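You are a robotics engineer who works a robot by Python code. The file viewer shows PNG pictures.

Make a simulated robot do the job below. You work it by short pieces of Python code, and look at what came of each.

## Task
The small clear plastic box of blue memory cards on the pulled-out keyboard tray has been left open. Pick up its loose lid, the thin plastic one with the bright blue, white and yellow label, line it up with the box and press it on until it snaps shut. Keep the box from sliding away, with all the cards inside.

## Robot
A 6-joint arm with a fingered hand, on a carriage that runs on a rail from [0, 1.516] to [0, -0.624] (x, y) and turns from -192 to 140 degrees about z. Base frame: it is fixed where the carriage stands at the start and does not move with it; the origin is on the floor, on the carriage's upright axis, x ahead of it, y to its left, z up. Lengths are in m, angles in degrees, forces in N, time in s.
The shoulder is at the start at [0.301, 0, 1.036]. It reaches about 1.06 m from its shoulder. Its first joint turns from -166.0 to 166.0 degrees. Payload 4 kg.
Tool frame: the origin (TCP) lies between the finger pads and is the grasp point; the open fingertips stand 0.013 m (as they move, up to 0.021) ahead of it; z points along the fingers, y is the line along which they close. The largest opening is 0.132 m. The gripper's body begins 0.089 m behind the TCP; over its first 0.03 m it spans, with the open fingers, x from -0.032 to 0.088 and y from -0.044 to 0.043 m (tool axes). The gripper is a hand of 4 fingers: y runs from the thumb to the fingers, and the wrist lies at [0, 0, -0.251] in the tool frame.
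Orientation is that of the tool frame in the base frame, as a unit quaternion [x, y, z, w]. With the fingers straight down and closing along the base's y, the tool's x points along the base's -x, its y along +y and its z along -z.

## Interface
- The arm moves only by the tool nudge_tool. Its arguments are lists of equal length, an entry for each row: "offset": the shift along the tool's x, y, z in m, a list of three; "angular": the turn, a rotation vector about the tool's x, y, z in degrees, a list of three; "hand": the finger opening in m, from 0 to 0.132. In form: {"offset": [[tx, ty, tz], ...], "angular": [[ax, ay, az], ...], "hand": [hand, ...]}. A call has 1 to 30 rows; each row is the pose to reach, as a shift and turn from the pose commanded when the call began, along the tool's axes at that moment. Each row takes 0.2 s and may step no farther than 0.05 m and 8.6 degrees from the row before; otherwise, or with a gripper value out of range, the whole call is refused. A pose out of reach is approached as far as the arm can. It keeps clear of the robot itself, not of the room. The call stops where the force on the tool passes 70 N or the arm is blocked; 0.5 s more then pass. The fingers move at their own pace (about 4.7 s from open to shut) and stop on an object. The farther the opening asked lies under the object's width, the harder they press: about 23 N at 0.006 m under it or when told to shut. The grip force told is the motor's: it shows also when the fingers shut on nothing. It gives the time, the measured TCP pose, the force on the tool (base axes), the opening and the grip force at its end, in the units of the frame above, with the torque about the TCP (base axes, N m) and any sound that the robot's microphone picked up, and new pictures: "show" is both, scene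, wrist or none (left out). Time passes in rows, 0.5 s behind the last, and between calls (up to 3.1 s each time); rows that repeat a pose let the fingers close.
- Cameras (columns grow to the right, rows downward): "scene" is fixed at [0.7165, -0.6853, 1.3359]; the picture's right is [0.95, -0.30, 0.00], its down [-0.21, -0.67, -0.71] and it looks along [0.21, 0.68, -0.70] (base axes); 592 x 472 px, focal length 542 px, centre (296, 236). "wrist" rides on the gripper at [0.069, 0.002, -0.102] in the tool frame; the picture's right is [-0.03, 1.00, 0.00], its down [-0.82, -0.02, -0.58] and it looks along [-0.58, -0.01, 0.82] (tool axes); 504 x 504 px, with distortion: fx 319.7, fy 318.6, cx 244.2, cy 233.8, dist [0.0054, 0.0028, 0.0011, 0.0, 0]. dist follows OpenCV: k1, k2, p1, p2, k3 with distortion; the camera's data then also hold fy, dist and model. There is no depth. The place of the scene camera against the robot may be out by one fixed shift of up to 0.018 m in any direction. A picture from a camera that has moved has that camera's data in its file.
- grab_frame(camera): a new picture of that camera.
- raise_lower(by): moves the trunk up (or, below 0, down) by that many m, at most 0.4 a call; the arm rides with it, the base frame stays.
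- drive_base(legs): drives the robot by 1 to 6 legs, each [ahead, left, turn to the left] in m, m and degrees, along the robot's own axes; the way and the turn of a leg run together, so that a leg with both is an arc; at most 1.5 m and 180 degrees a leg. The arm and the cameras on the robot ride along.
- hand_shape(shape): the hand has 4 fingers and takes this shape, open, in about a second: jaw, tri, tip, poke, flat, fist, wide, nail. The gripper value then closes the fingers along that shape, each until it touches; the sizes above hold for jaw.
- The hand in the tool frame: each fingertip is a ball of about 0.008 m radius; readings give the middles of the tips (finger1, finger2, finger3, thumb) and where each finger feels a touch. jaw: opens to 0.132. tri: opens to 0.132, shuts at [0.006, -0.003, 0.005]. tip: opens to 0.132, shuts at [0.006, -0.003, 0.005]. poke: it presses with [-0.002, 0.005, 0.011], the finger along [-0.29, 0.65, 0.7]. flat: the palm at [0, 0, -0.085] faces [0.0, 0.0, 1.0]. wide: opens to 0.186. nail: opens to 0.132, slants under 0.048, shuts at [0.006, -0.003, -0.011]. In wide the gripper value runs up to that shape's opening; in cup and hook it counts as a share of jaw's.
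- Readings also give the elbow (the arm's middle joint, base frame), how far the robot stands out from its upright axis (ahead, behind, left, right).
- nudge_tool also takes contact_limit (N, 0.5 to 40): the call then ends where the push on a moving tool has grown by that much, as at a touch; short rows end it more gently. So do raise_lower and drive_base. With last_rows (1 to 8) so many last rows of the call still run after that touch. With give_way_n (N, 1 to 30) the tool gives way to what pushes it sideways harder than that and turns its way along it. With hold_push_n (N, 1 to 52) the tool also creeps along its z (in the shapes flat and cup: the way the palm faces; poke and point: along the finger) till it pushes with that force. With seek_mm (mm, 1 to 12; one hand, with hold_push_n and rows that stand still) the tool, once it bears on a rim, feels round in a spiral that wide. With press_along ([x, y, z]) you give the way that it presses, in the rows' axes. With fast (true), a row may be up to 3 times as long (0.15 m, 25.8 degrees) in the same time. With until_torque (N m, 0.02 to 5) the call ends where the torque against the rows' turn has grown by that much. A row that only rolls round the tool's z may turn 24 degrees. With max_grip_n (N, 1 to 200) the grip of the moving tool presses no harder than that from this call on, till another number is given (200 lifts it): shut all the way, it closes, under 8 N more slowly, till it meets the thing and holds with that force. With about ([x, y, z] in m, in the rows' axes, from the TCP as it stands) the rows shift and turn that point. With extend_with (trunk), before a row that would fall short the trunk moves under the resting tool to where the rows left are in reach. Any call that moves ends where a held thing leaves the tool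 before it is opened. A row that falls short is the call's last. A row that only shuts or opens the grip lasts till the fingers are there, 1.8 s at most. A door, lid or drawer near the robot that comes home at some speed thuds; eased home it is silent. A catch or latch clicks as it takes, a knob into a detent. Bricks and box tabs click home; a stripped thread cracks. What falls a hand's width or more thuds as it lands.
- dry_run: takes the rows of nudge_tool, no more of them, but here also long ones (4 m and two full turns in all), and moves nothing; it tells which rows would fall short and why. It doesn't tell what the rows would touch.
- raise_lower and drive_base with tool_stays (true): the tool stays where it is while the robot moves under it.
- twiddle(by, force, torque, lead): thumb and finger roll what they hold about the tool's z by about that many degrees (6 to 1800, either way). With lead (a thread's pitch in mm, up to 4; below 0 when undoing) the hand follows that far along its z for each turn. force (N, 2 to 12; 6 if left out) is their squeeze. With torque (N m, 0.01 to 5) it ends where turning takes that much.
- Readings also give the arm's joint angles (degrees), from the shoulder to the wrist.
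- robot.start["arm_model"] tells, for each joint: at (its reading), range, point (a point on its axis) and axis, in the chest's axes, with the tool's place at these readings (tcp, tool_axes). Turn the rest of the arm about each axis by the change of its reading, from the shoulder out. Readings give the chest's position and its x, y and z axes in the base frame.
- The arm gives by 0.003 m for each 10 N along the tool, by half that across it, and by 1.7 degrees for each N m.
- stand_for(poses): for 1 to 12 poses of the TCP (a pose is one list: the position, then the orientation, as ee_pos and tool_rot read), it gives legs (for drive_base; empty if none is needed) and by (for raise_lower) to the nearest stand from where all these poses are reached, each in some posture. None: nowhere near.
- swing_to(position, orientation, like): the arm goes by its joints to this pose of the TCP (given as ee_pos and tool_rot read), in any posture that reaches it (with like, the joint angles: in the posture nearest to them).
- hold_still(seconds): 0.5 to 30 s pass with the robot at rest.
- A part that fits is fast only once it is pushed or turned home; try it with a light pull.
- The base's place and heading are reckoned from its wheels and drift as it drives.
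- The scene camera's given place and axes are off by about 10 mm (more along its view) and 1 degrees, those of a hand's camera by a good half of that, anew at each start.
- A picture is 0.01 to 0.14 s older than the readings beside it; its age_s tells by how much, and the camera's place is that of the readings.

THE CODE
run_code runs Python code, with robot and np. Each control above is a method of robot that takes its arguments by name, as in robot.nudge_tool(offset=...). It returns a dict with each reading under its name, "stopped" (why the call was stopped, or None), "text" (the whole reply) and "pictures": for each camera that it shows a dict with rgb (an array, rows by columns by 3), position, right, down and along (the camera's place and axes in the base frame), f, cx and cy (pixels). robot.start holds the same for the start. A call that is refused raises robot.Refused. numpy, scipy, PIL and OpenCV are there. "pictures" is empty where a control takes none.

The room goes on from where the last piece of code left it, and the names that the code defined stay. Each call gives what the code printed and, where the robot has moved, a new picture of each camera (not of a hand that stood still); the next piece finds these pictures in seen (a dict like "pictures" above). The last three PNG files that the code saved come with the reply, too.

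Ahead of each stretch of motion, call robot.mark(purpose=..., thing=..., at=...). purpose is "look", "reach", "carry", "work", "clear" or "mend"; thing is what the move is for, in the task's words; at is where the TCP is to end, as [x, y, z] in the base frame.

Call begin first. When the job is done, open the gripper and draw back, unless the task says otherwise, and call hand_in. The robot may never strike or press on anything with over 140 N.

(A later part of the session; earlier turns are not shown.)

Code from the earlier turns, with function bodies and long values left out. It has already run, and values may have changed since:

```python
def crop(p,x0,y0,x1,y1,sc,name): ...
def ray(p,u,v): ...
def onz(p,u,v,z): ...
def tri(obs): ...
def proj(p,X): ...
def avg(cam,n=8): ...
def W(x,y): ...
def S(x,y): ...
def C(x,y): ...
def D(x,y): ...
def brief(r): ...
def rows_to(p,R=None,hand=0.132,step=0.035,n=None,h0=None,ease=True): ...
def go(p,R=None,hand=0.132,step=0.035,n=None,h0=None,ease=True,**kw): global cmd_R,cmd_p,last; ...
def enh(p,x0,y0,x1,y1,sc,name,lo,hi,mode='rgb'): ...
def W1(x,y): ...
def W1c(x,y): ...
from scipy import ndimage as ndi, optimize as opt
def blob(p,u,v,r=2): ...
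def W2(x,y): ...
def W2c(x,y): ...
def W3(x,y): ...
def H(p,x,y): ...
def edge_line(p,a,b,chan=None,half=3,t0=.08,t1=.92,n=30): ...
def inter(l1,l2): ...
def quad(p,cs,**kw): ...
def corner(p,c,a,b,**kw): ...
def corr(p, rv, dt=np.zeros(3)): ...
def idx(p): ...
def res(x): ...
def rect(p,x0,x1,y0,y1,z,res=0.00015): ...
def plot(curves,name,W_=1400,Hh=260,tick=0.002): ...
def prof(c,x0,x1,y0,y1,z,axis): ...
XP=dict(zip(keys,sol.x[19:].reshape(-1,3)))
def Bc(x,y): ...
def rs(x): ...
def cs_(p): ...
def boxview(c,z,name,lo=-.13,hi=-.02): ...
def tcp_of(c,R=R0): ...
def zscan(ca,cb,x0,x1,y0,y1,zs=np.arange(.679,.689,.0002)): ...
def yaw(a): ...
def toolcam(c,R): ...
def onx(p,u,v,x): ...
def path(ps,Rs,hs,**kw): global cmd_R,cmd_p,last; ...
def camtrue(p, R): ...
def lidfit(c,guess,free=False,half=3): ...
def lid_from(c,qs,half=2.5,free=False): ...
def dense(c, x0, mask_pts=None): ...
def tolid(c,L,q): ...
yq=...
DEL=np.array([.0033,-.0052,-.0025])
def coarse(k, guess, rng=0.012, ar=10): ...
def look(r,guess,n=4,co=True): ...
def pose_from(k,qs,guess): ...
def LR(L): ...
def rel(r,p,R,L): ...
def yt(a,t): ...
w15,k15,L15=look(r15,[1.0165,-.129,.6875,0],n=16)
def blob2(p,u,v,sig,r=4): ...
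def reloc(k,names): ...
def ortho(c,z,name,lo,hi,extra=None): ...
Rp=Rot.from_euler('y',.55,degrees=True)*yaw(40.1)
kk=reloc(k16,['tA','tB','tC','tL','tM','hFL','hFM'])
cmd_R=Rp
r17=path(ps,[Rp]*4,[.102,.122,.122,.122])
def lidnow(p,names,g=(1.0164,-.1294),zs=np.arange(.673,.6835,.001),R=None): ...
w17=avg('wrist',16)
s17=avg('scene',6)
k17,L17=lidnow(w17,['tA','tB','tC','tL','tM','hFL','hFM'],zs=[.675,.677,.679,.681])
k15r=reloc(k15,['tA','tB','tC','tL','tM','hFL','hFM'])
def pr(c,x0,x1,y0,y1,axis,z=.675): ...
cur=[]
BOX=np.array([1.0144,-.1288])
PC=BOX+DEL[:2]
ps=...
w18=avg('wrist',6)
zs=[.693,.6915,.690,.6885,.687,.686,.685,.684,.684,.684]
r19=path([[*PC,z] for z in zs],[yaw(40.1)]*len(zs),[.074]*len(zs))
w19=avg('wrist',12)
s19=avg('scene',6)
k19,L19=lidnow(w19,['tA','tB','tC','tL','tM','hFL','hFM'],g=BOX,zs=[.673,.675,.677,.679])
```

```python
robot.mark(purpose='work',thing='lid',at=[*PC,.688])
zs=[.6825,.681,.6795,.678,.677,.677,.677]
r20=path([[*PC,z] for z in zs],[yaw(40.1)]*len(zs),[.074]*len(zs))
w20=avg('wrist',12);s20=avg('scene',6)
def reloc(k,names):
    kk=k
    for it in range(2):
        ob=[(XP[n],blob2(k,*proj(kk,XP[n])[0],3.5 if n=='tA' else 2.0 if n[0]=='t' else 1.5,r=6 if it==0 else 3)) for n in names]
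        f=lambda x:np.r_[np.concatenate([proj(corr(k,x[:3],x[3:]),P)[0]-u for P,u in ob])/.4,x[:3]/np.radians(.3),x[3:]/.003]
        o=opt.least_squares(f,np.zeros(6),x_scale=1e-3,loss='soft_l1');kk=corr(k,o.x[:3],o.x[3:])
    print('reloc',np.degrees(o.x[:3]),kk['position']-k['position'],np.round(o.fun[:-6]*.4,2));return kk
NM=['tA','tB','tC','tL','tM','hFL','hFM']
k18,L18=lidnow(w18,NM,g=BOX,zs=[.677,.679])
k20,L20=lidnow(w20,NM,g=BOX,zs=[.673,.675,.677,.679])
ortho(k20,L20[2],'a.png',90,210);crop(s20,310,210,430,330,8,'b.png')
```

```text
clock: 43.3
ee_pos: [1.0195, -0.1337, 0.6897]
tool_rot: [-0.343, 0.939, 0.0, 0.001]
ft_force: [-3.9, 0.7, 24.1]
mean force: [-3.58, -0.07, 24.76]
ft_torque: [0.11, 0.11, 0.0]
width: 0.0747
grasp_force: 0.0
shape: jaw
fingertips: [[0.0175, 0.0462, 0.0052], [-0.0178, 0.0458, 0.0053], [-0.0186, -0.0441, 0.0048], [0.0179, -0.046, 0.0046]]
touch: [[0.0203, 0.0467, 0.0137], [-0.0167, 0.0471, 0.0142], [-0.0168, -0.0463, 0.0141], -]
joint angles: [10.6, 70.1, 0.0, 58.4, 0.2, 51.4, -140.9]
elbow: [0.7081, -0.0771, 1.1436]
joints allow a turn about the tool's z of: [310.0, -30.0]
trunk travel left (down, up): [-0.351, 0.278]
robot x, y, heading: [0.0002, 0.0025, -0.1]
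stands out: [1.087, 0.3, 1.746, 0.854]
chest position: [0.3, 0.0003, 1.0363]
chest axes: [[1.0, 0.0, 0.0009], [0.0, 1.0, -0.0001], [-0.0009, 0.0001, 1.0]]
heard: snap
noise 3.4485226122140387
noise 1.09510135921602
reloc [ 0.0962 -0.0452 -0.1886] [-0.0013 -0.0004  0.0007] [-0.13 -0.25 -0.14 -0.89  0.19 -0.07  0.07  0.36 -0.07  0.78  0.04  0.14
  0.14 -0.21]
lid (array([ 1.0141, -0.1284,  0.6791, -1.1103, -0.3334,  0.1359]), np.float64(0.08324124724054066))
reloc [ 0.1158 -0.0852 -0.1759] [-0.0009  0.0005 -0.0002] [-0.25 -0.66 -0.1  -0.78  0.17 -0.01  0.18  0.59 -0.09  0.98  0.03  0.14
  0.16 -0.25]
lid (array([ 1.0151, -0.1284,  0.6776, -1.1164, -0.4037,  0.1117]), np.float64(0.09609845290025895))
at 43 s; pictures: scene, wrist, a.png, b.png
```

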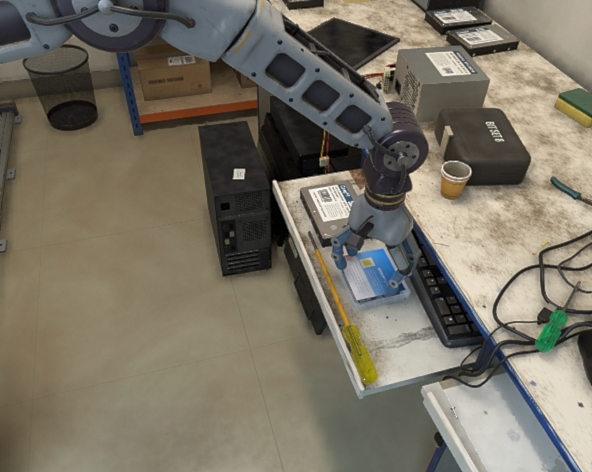

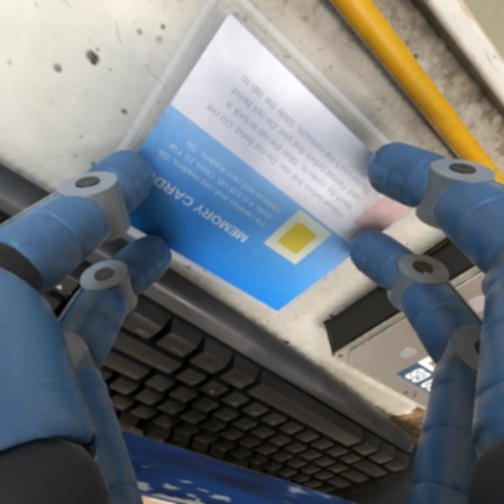

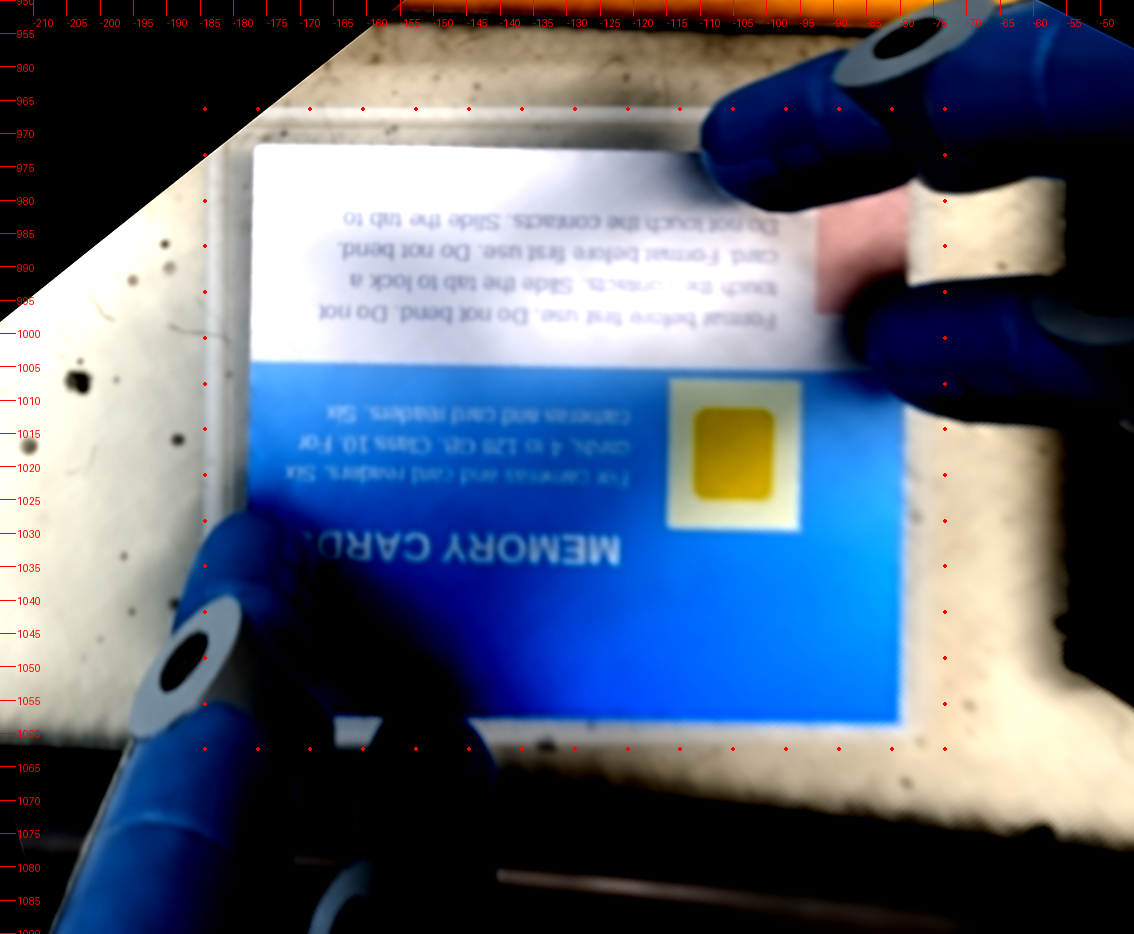

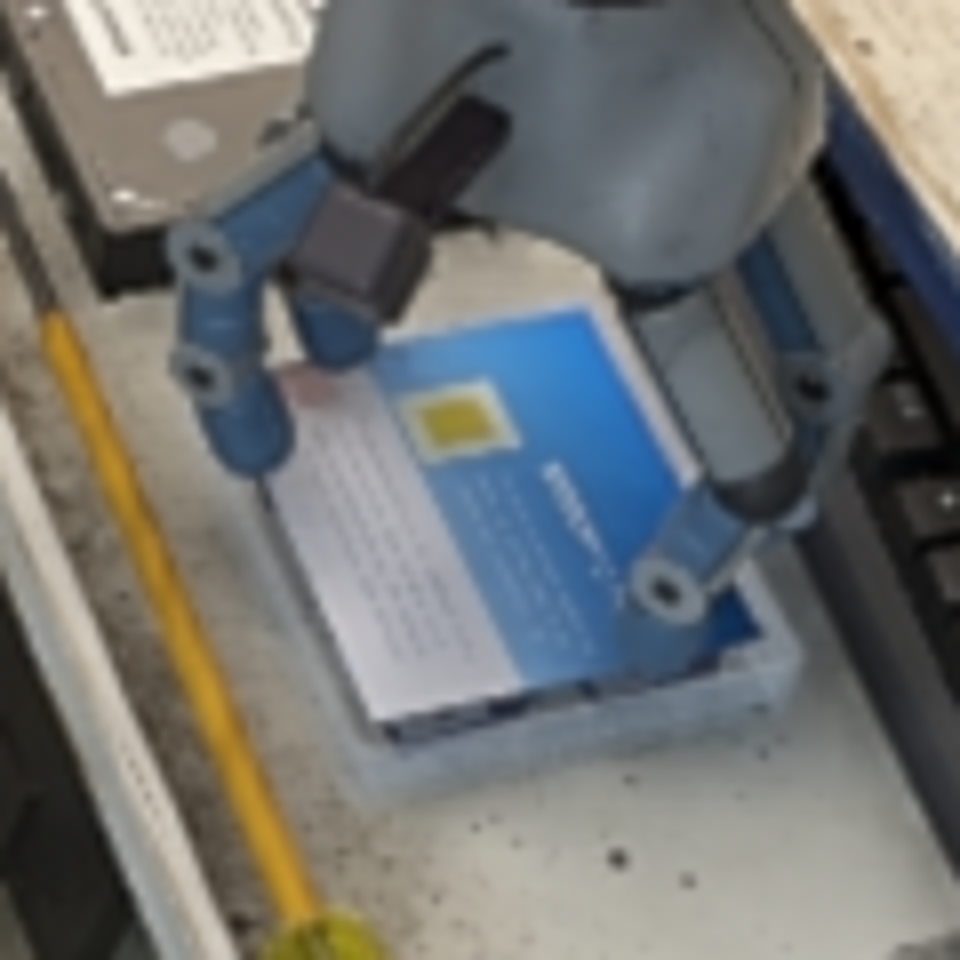

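```python
robot.mark(purpose='clear',thing='lid',at=[*PC,.712])
zs=[.681,.686,.691,.697,.705,.712]
r21=path([[*PC,z] for z in zs],[yaw(40.1)]*len(zs),[.074]*4+[.10]*2)
w21=avg('wrist',16);s21=avg('scene',6)
k21,L21=lidnow(w21,NM,g=BOX,zs=[.675,.677,.679])
ortho(k21,L21[2],'a.png',90,220);crop(s21,310,210,430,330,8,'b.png')
for n,sp in(('before',s17),('12N',s19),('25N',s20),('after',s21)):
    c=cs_(sp);q=quad(c,proj(c,L21[:3]+LR(L21).apply(np.array(yq))),half=1.2,t0=.25,t1=.75,n=10);print(n,np.mean(q,0))
```

```text
clock: 45.0
ee_pos: [1.018, -0.1337, 0.7123]
tool_rot: [-0.343, 0.939, -0.001, 0.0]
ft_force: [0.5, 0.0, 0.0]
ft_torque: [0.03, -0.03, 0.01]
width: 0.0979
grasp_force: 0.1
shape: jaw
fingertips: [[0.0176, 0.0578, 0.0055], [-0.0175, 0.0581, 0.0049], [-0.0172, -0.059, 0.006], [0.0176, -0.058, 0.0057]]
joint angles: [10.4, 67.4, 0.0, 60.0, -0.1, 52.5, -140.5]
elbow: [0.7014, -0.0743, 1.1632]
joints allow a turn about the tool's z of: [310.0, -30.0]
trunk travel left (down, up): [-0.351, 0.278]
robot x, y, heading: [0.0002, 0.0025, -0.1]
stands out: [1.087, 0.3, 1.746, 0.854]
chest position: [0.3003, 0.0, 1.0361]
chest axes: [[1.0, 0.0, 0.0], [0.0, 1.0, 0.0], [0.0, 0.0, 1.0]]
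noise 4.057258348138499
noise 1.0976754689067834
reloc [ 0.0452  0.0253 -0.1879] [-0.0017  0.0003 -0.0001] [ 0.07  0.01 -0.15 -0.71 -0.06 -0.17  0.04  0.18 -0.    0.46 -0.05  0.21
  0.24 -0.28]
lid (array([ 1.015 , -0.1295,  0.6775, -0.9802, -0.2104,  0.1007]), np.float64(0.060714209583874745))
before [365.9918 262.6717]
12N [366.1088 262.8062]
25N [366.183  262.6435]
after [366.2111 262.6595]
at 45 s; pictures: scene, wrist, a.png, b.png
```

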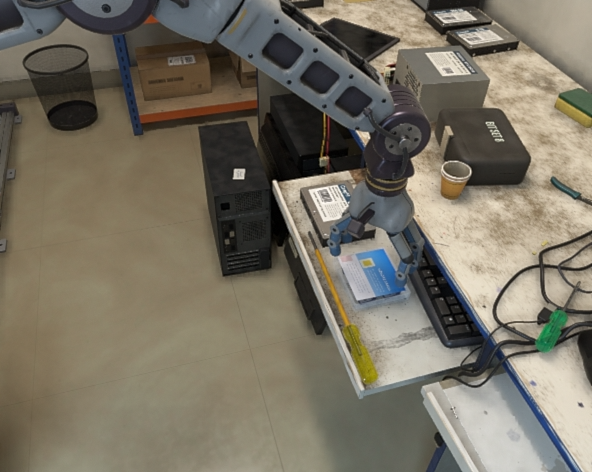

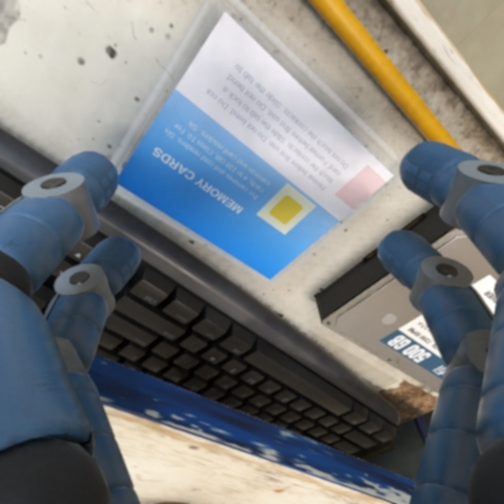

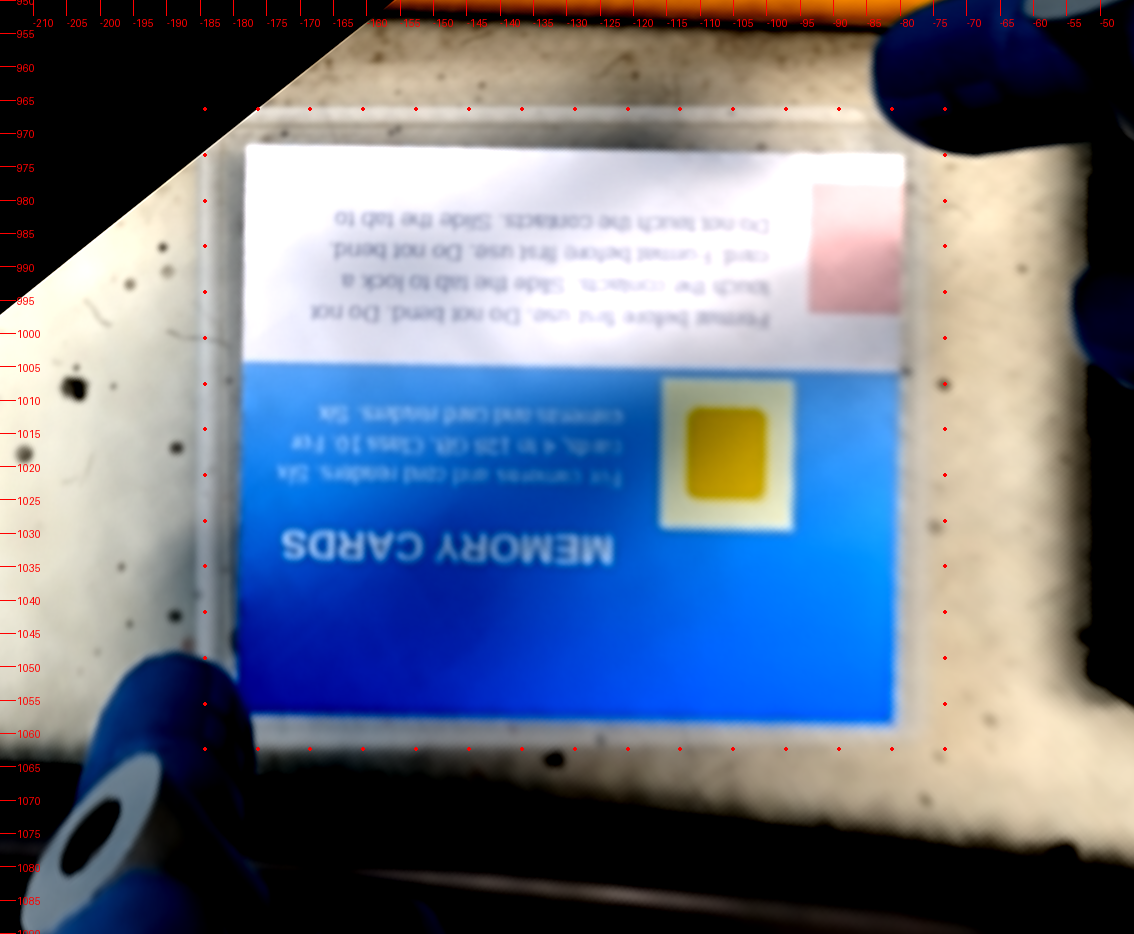

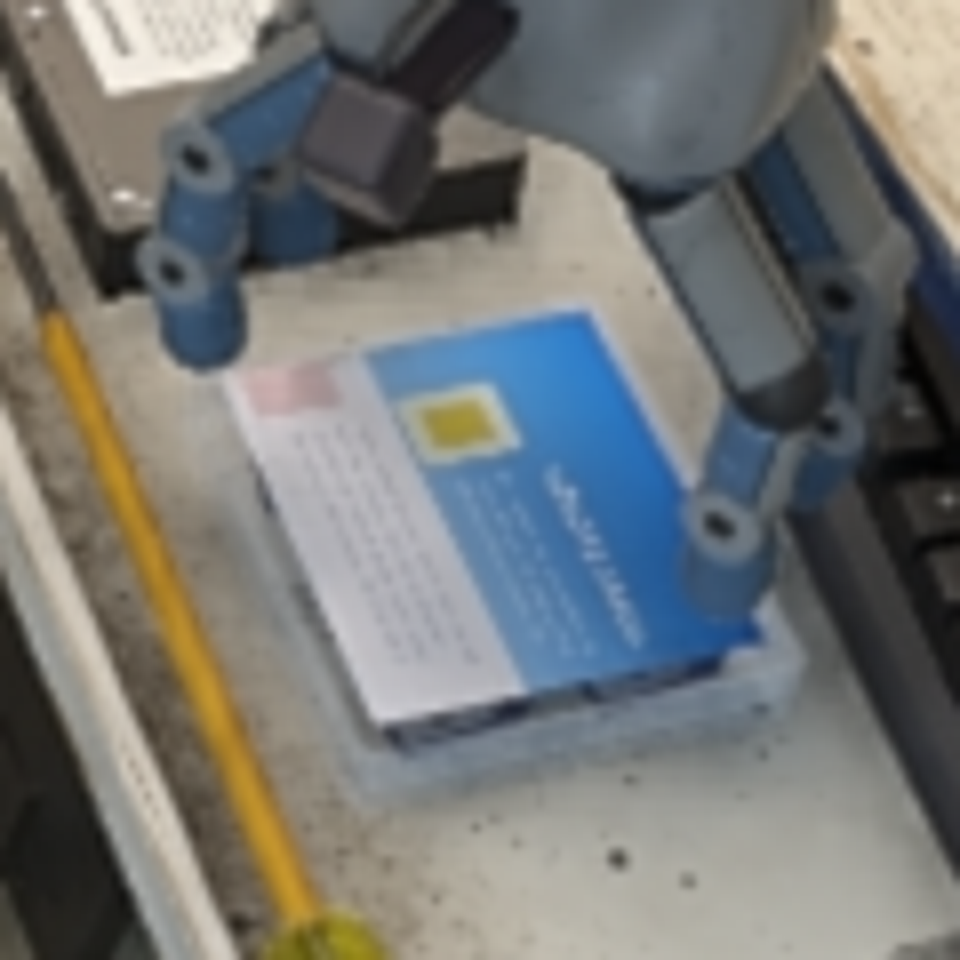

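```python
E=[.93,-.134,.82]
robot.mark(purpose='clear',thing='lid',at=E)
r22=go(E,hand=.132,n=7)
w22=avg('wrist',12);s22=avg('scene',6)
k22=camtrue(w22,cmd_R);L=dense(k22,L21);print(dense(k22,L[0]))
crop(w22,0,0,504,504,2,'a.png');crop(s22,270,160,480,400,4.5,'b.png')
```

```text
clock: 46.8
ee_pos: [0.9287, -0.1328, 0.8202]
tool_rot: [-0.343, 0.939, -0.001, 0.0]
ft_force: [0.1, -0.7, 0.8]
ft_torque: [0.0, 0.0, 0.03]
width: 0.132
grasp_force: 0.0
shape: jaw
fingertips: [[0.0178, 0.0742, 0.0052], [-0.0183, 0.0735, 0.005], [-0.0179, -0.0736, 0.0051], [0.0178, -0.074, 0.0068]]
joint angles: [11.9, 47.1, 0.0, 85.3, -0.1, 47.5, -142.0]
elbow: [0.6317, -0.0677, 1.2939]
joints allow a turn about the tool's z of: [310.0, -30.0]
trunk travel left (down, up): [-0.351, 0.278]
robot x, y, heading: [0.0002, 0.0025, -0.1]
stands out: [1.004, 0.3, 1.746, 0.854]
chest position: [0.3002, 0.0, 1.0361]
chest axes: [[1.0, 0.0, 0.0001], [0.0, 1.0, 0.0], [-0.0001, 0.0, 1.0]]
noise 5.325484471327611
noise 1.0935162272999597
(array([ 1.0153, -0.1305,  0.6766, -1.267 , -0.2642,  0.1977]), np.float64(0.09592635407926967))
at 47 s; pictures: scene, wrist, a.png, b.png
```

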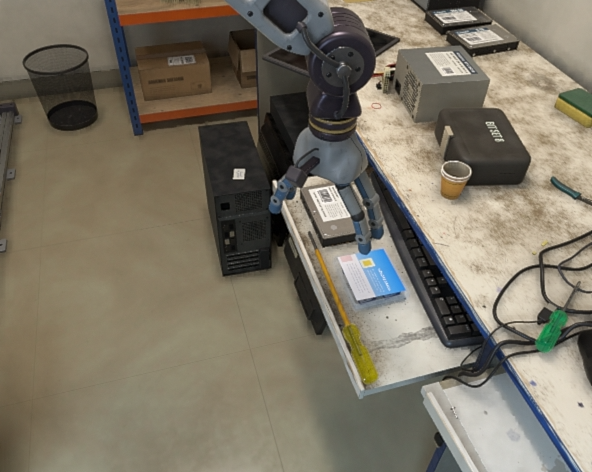

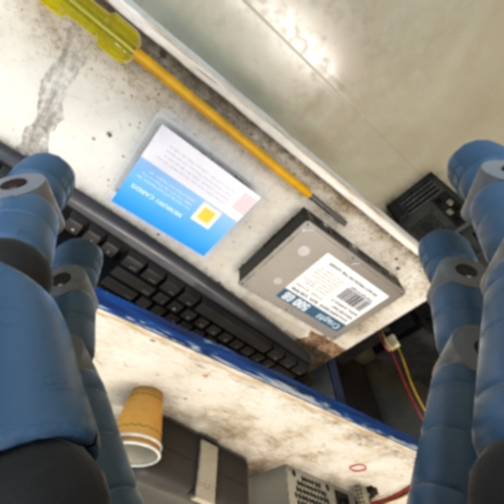

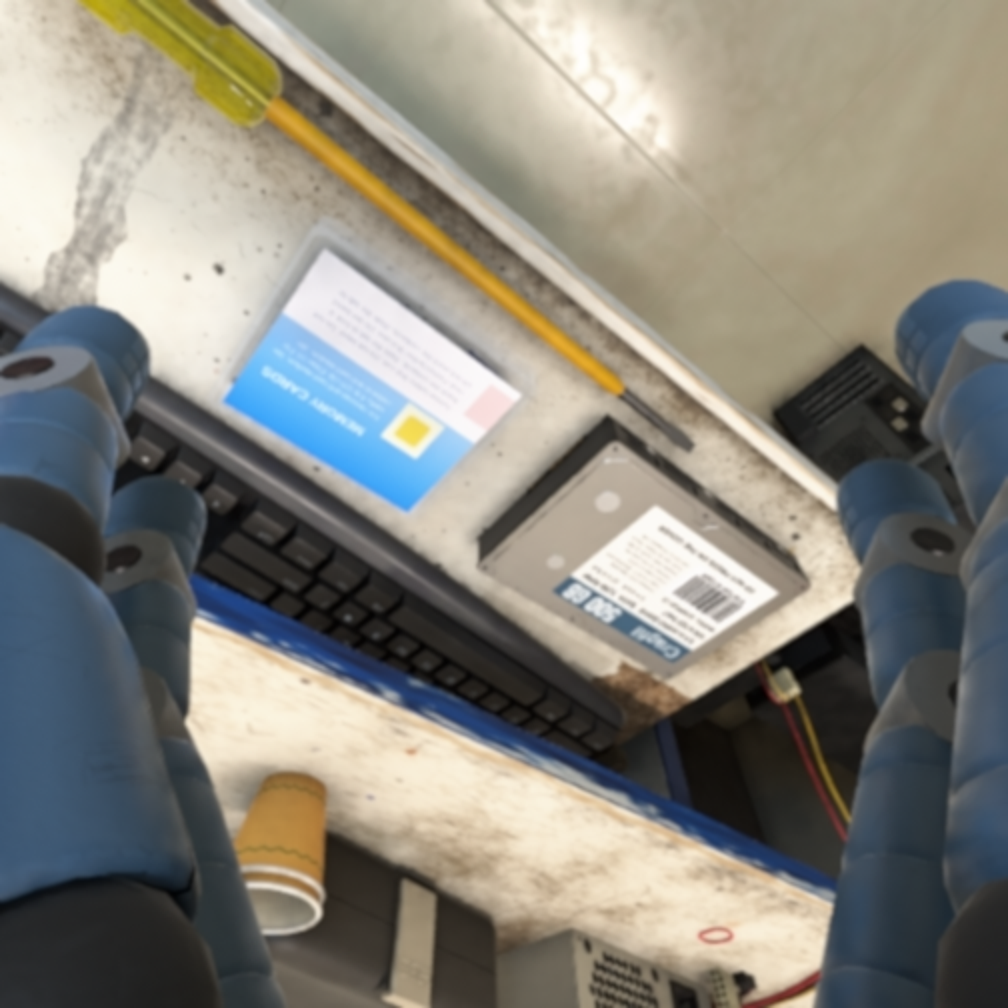

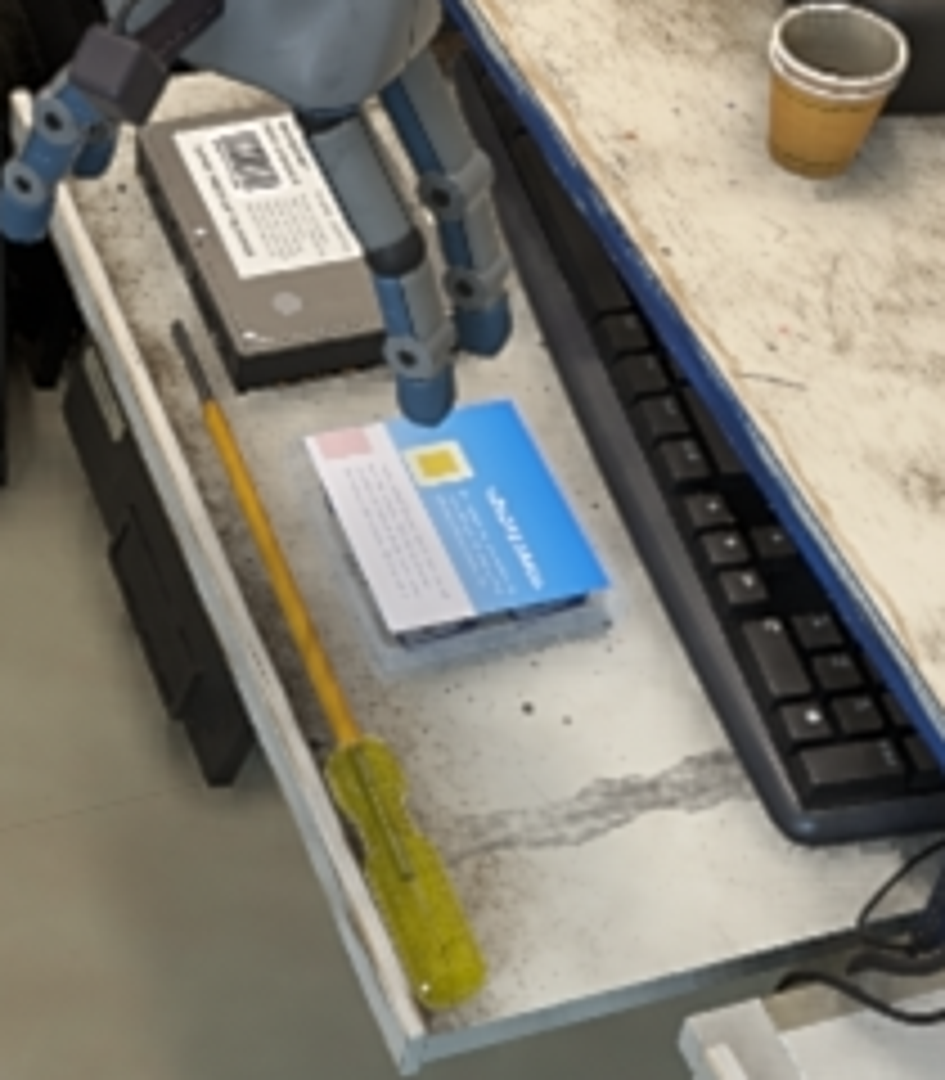

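Request:
hand_in()

```text
Handed in.
```

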